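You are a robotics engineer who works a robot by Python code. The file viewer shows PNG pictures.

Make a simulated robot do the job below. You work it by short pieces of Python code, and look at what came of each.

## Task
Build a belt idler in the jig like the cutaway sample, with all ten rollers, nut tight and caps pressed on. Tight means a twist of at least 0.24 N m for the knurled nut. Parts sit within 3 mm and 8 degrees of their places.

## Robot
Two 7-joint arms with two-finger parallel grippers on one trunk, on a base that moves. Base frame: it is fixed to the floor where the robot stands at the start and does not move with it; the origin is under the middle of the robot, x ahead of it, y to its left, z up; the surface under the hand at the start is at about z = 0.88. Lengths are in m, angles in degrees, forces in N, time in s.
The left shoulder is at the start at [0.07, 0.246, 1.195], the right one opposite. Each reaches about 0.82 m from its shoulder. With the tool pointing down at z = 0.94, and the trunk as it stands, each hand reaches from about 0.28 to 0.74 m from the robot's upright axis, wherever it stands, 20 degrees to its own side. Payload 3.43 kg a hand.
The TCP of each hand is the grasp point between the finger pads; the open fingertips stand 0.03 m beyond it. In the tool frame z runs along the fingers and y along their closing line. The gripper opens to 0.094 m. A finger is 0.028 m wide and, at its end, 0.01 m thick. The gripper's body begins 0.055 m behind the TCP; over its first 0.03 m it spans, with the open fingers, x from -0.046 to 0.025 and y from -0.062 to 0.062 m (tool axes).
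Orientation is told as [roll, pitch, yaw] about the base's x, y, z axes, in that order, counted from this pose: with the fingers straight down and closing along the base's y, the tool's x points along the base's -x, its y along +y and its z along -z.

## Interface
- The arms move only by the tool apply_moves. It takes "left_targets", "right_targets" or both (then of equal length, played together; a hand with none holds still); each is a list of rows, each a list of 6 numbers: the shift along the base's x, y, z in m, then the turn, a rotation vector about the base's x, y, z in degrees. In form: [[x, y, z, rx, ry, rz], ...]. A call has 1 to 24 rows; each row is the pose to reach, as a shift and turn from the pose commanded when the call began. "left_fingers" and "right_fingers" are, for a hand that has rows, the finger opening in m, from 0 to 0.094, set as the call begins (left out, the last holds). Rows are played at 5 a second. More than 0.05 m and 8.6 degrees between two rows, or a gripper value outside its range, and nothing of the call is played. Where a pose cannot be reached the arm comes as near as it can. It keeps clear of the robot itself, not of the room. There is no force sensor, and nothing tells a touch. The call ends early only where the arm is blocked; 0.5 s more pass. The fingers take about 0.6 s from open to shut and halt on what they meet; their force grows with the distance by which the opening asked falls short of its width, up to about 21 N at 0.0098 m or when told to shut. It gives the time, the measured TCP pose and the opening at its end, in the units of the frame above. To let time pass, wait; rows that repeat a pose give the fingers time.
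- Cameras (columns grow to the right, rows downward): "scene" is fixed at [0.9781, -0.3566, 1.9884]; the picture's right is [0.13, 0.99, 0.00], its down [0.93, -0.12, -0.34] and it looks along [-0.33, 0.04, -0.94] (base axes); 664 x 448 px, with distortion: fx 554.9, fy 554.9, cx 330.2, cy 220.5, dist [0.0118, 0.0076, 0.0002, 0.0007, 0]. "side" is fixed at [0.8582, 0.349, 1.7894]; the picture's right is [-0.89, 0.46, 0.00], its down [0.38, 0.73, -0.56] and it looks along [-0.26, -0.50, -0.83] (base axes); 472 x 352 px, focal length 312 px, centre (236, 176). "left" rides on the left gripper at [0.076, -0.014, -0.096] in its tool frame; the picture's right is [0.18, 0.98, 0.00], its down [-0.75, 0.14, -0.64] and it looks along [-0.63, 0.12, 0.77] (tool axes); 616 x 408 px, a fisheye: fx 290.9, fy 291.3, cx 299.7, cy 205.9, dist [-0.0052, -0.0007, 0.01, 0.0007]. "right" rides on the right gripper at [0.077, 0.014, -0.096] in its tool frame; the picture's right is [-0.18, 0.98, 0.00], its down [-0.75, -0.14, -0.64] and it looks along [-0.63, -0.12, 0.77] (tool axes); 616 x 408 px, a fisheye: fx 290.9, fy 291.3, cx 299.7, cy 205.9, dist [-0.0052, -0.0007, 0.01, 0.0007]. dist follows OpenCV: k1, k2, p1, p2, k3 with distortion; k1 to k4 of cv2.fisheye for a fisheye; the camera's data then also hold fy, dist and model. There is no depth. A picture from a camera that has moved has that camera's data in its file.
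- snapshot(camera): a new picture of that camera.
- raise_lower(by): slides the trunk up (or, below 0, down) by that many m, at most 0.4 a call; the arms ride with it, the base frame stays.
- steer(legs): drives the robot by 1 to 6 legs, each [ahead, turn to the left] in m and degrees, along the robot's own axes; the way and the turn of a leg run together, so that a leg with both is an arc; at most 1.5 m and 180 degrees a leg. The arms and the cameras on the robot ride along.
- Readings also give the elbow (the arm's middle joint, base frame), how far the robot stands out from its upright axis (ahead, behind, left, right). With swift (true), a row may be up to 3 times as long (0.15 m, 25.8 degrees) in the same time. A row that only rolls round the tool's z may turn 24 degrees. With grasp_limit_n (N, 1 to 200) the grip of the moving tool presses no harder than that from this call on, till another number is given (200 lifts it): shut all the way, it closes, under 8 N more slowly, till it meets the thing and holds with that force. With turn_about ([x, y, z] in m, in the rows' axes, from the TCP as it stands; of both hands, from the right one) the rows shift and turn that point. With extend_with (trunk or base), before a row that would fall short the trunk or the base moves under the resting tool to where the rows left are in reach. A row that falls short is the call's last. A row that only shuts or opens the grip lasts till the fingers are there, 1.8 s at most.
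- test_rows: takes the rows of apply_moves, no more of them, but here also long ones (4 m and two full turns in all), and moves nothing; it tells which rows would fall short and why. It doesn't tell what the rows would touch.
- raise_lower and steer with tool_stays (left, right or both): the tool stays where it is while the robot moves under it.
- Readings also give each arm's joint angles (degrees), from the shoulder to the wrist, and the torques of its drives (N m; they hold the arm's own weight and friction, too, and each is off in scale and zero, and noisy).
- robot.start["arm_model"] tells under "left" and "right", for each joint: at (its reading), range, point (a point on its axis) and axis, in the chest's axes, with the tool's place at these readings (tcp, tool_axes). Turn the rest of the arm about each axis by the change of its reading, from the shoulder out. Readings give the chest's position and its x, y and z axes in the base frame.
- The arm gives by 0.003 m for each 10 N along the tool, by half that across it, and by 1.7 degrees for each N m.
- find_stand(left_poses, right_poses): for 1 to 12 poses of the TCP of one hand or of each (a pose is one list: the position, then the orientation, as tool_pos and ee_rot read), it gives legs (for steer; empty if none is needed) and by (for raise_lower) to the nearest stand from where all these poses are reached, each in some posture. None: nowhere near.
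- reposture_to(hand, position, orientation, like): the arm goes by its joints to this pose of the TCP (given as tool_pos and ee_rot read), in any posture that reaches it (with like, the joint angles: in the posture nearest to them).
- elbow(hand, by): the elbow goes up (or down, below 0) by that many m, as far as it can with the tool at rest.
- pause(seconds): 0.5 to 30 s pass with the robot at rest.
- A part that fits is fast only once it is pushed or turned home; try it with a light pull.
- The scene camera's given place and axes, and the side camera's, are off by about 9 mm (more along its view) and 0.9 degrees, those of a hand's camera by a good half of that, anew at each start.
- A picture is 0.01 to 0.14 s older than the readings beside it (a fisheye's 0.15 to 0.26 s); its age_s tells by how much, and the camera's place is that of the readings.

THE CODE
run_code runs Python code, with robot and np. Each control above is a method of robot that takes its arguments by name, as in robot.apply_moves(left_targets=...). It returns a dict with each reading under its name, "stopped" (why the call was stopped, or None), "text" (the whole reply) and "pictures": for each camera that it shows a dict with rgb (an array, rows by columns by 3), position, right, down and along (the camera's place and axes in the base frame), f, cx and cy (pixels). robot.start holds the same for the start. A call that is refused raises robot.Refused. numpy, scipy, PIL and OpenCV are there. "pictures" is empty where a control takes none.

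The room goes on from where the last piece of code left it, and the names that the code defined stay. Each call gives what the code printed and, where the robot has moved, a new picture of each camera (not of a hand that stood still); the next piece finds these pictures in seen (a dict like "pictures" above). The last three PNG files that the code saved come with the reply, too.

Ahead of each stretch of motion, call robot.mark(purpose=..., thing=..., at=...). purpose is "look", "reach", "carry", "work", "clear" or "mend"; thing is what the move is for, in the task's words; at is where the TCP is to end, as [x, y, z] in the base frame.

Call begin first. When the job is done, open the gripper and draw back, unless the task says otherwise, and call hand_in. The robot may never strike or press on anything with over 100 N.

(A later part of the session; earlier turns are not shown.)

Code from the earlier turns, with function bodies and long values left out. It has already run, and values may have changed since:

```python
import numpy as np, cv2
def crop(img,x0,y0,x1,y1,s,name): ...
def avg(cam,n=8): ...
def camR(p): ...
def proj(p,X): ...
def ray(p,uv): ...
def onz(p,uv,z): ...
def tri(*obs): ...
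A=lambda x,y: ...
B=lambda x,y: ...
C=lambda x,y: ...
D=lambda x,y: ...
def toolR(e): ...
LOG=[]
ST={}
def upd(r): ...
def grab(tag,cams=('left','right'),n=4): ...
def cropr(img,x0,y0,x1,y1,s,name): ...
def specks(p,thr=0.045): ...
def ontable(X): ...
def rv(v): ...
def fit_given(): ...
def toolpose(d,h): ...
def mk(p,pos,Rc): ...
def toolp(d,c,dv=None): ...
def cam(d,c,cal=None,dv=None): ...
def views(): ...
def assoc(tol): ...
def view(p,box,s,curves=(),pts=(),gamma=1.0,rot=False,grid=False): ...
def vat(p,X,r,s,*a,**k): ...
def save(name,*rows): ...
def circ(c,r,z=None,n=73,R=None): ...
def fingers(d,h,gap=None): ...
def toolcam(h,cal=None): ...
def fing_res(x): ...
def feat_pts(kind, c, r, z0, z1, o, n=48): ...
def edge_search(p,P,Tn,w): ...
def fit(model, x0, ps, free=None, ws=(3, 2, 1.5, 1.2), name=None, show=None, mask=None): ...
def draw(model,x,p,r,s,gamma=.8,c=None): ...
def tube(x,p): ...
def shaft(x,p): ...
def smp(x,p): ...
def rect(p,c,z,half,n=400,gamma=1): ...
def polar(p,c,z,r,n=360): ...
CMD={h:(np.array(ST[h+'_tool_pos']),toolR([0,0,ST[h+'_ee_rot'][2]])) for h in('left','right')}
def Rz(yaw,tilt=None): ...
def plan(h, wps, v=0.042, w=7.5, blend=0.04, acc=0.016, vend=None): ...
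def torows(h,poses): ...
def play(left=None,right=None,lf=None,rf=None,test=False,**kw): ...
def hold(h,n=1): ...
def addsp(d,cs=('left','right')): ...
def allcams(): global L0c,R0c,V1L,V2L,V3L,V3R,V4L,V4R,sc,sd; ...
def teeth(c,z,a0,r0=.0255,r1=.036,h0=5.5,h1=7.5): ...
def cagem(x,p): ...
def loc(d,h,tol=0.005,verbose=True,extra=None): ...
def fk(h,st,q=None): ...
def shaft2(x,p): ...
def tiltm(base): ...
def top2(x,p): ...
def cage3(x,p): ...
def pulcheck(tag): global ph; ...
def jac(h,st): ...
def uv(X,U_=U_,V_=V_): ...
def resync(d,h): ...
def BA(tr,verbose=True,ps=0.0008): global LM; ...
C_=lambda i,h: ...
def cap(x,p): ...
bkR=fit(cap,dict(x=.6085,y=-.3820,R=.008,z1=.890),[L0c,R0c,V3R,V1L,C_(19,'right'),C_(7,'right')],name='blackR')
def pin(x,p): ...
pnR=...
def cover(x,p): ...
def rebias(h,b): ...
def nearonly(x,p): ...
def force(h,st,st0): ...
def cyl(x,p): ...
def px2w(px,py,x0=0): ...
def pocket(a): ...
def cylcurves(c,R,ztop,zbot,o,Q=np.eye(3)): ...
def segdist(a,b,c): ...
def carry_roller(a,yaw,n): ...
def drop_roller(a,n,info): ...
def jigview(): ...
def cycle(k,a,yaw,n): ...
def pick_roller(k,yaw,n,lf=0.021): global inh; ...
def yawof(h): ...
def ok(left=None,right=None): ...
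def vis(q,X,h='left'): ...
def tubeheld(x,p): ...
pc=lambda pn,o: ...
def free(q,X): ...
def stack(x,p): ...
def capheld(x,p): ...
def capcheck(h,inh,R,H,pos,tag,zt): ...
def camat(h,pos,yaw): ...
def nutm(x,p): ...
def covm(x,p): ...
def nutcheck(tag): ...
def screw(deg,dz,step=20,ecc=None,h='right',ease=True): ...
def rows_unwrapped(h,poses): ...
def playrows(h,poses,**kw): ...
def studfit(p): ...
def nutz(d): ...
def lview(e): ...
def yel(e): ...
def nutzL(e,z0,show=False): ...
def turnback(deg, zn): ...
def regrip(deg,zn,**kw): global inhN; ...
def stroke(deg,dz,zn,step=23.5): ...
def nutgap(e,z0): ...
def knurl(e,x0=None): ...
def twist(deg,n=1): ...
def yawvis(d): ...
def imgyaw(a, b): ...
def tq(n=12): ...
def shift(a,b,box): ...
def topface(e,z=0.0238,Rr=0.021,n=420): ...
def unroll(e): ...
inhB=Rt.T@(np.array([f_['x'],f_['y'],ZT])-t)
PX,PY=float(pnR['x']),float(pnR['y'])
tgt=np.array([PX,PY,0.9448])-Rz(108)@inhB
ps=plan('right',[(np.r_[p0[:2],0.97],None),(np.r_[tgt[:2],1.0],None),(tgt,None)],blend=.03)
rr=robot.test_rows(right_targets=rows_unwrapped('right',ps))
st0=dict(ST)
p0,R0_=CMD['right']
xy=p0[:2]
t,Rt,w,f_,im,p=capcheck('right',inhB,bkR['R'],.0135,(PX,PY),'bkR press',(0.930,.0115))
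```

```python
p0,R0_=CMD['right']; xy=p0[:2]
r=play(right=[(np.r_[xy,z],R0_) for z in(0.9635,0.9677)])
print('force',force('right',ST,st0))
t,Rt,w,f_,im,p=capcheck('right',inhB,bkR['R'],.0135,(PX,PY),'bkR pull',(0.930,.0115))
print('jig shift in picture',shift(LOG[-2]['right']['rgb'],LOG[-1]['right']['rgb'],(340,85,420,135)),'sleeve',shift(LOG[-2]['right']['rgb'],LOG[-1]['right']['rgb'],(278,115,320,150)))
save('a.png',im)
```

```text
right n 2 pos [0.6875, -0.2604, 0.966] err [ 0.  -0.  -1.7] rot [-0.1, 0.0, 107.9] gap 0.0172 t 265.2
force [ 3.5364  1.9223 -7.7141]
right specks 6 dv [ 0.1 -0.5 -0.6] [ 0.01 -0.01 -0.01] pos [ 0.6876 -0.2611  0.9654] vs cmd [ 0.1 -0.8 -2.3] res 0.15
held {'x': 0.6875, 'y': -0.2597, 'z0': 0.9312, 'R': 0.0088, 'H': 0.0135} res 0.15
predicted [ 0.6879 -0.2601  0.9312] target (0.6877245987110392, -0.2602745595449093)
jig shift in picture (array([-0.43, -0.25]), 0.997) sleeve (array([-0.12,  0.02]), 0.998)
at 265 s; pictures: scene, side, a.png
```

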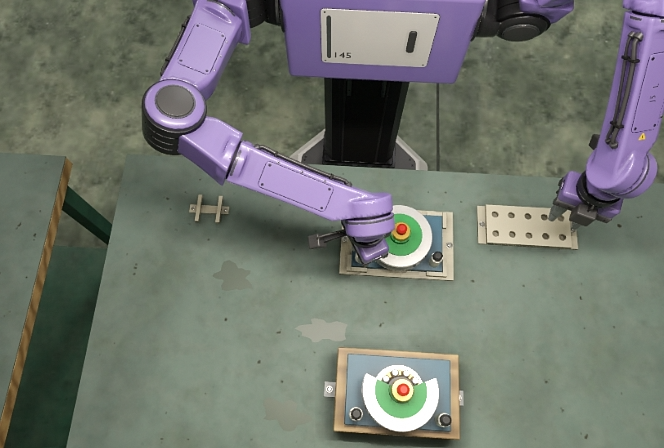

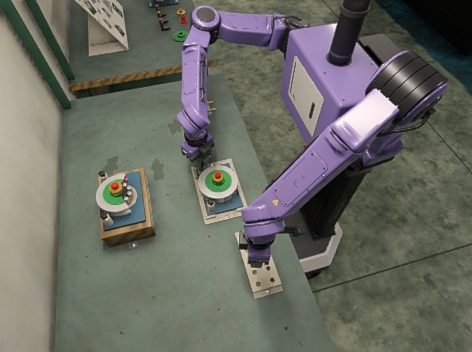

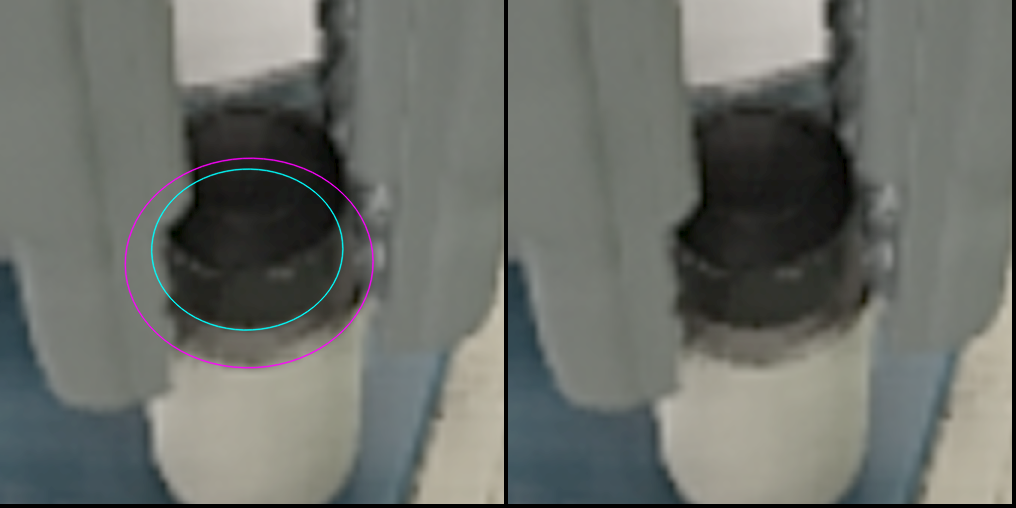

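```python
p0,R0_=CMD['right']; end=np.array([0.66,-0.37,1.06])
robot.mark(purpose='clear',thing='black cap',at=[float(v) for v in end])
r=play(right=[(np.r_[p0[:2],0.9662],R0_)],rf=0.036); assert r['right_finger_gap']>.03
ps=plan('right',[(np.r_[p0[:2],1.02],None),(end,None)],blend=.03)
for q in ps: print(np.round(q[0],4))
rr=robot.test_rows(right_targets=rows_unwrapped('right',ps)); assert 'every row' in rr['text'],rr['text']
r=play(left=hold('left',len(ps)),right=ps,lf=0.094,rf=0.094)
dF=grab('final',('right','left','scene','side'),10)
sc=dF['scene']['rgb']; sd=dF['side']['rgb']
z=lambda im,x0,y0,x1,y1,s:cv2.resize(im[y0:y1,x0:x1],None,fx=s,fy=s,interpolation=cv2.INTER_CUBIC)
save('a.png',[z(sc,330,195,465,290,5),z(sc,320,345,470,440,5)],[z(sd,180,150,260,230,6),z(sd,85,160,165,240,6)])
```

```text
right n 1 pos [0.6871, -0.2601, 0.9664] err [-0.4  0.3  0.2] rot [0.0, 0.0, 107.9] gap 0.0362 t 266.2
[ 0.6875 -0.2604  0.982 ]
[ 0.6869 -0.2627  1.0098]
[ 0.6805 -0.288   1.0301]
[ 0.6726 -0.3198  1.0417]
[ 0.6665 -0.3441  1.0505]
[ 0.6623 -0.3608  1.0566]
[ 0.66 -0.37  1.06]
left n 7 pos [0.6886, 0.1194, 1.029] err [-1.4 -0.6 -1. ] rot [0.3, -0.1, -29.8] gap 0.094 t 268.1
right n 7 pos [0.6607, -0.3682, 1.0595] err [ 0.7  1.8 -0.5] rot [-0.2, -0.1, 107.9] gap 0.0936 t 268.1
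at 268 s; pictures: scene, right, left, side, a.png
```

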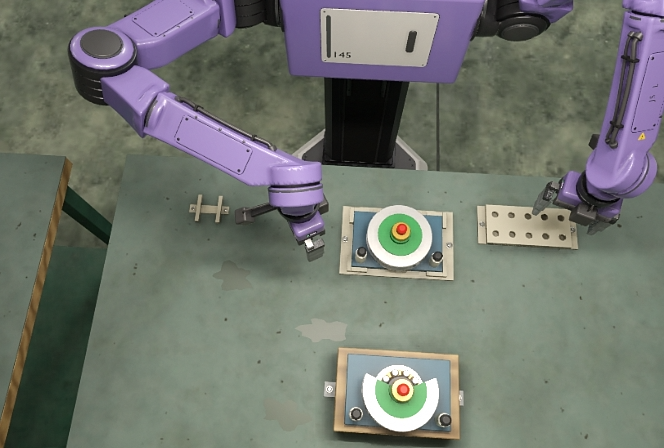

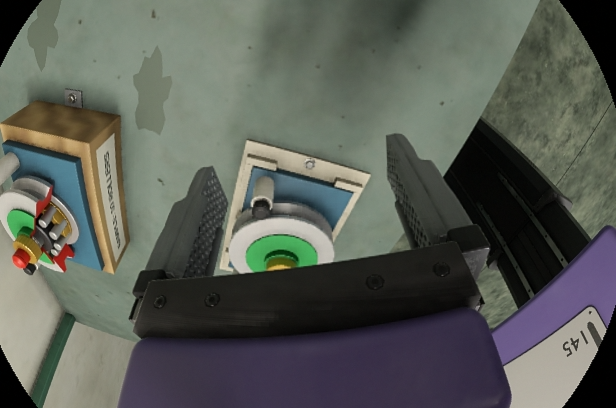

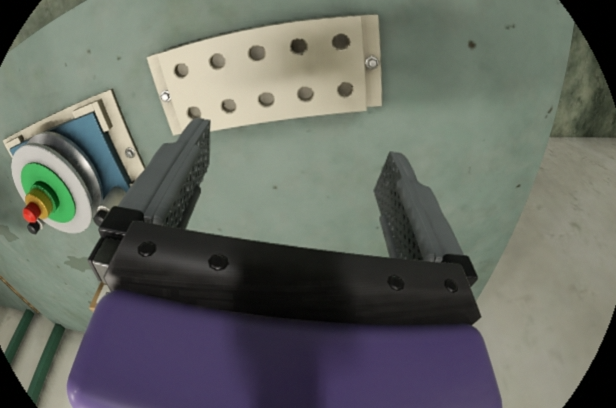

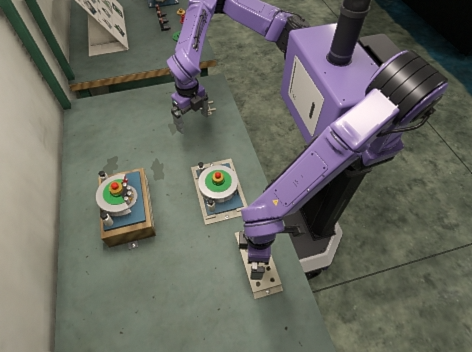

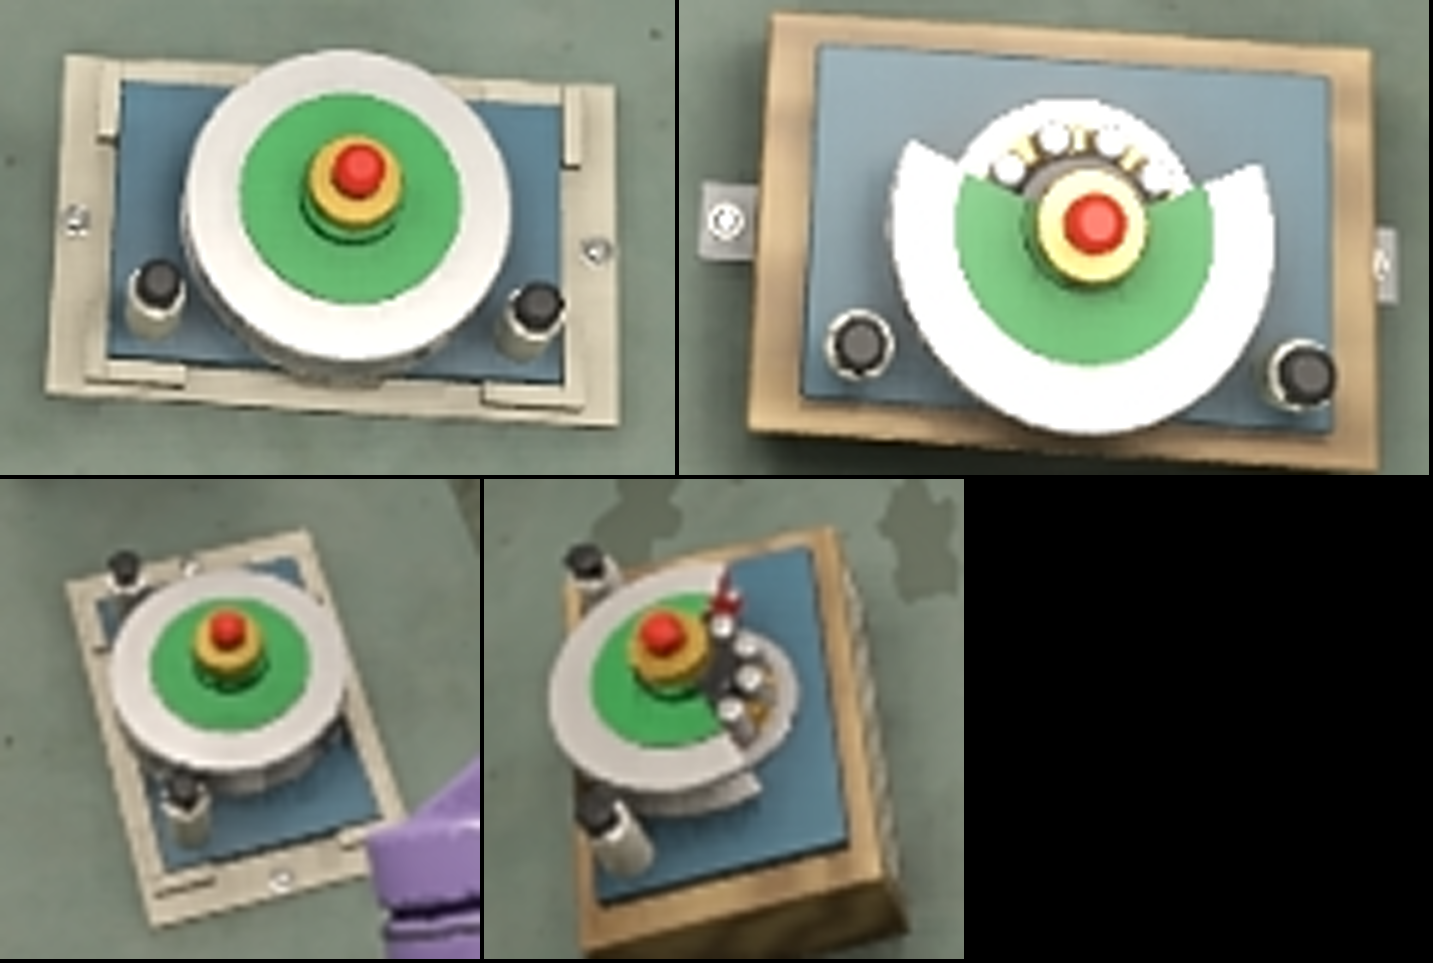

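```python
s0=robot.start['pictures']
save('a.png',[s0['scene']['rgb'],dF['scene']['rgb']],[cv2.resize(s0['side']['rgb'],None,fx=1.4,fy=1.4),cv2.resize(dF['side']['rgb'],None,fx=1.4,fy=1.4)])
```

```text
at 268 s; pictures: a.png
```

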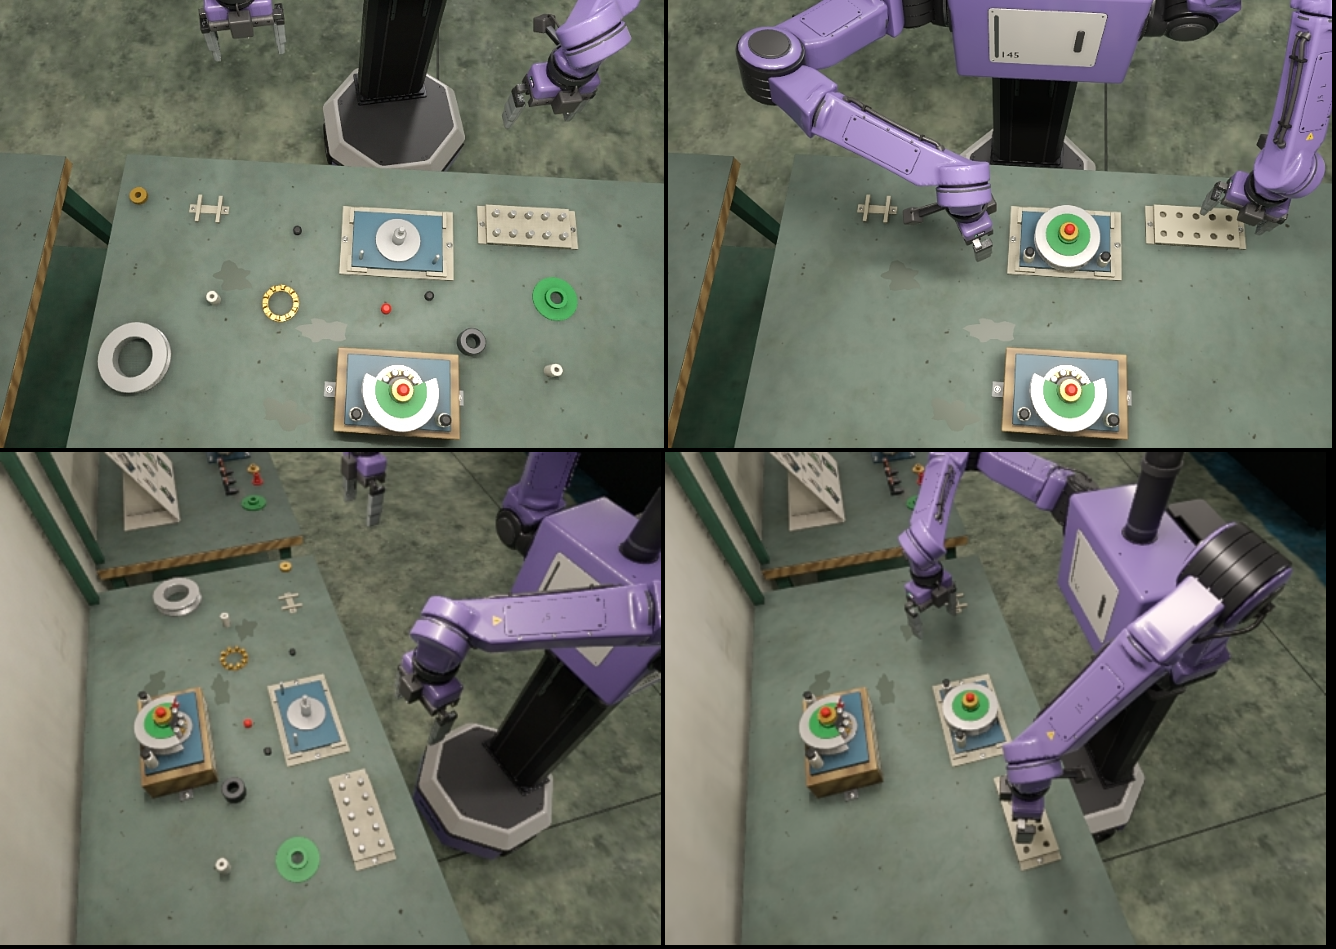

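Request:
hand_in()

```text
Handed in.
```

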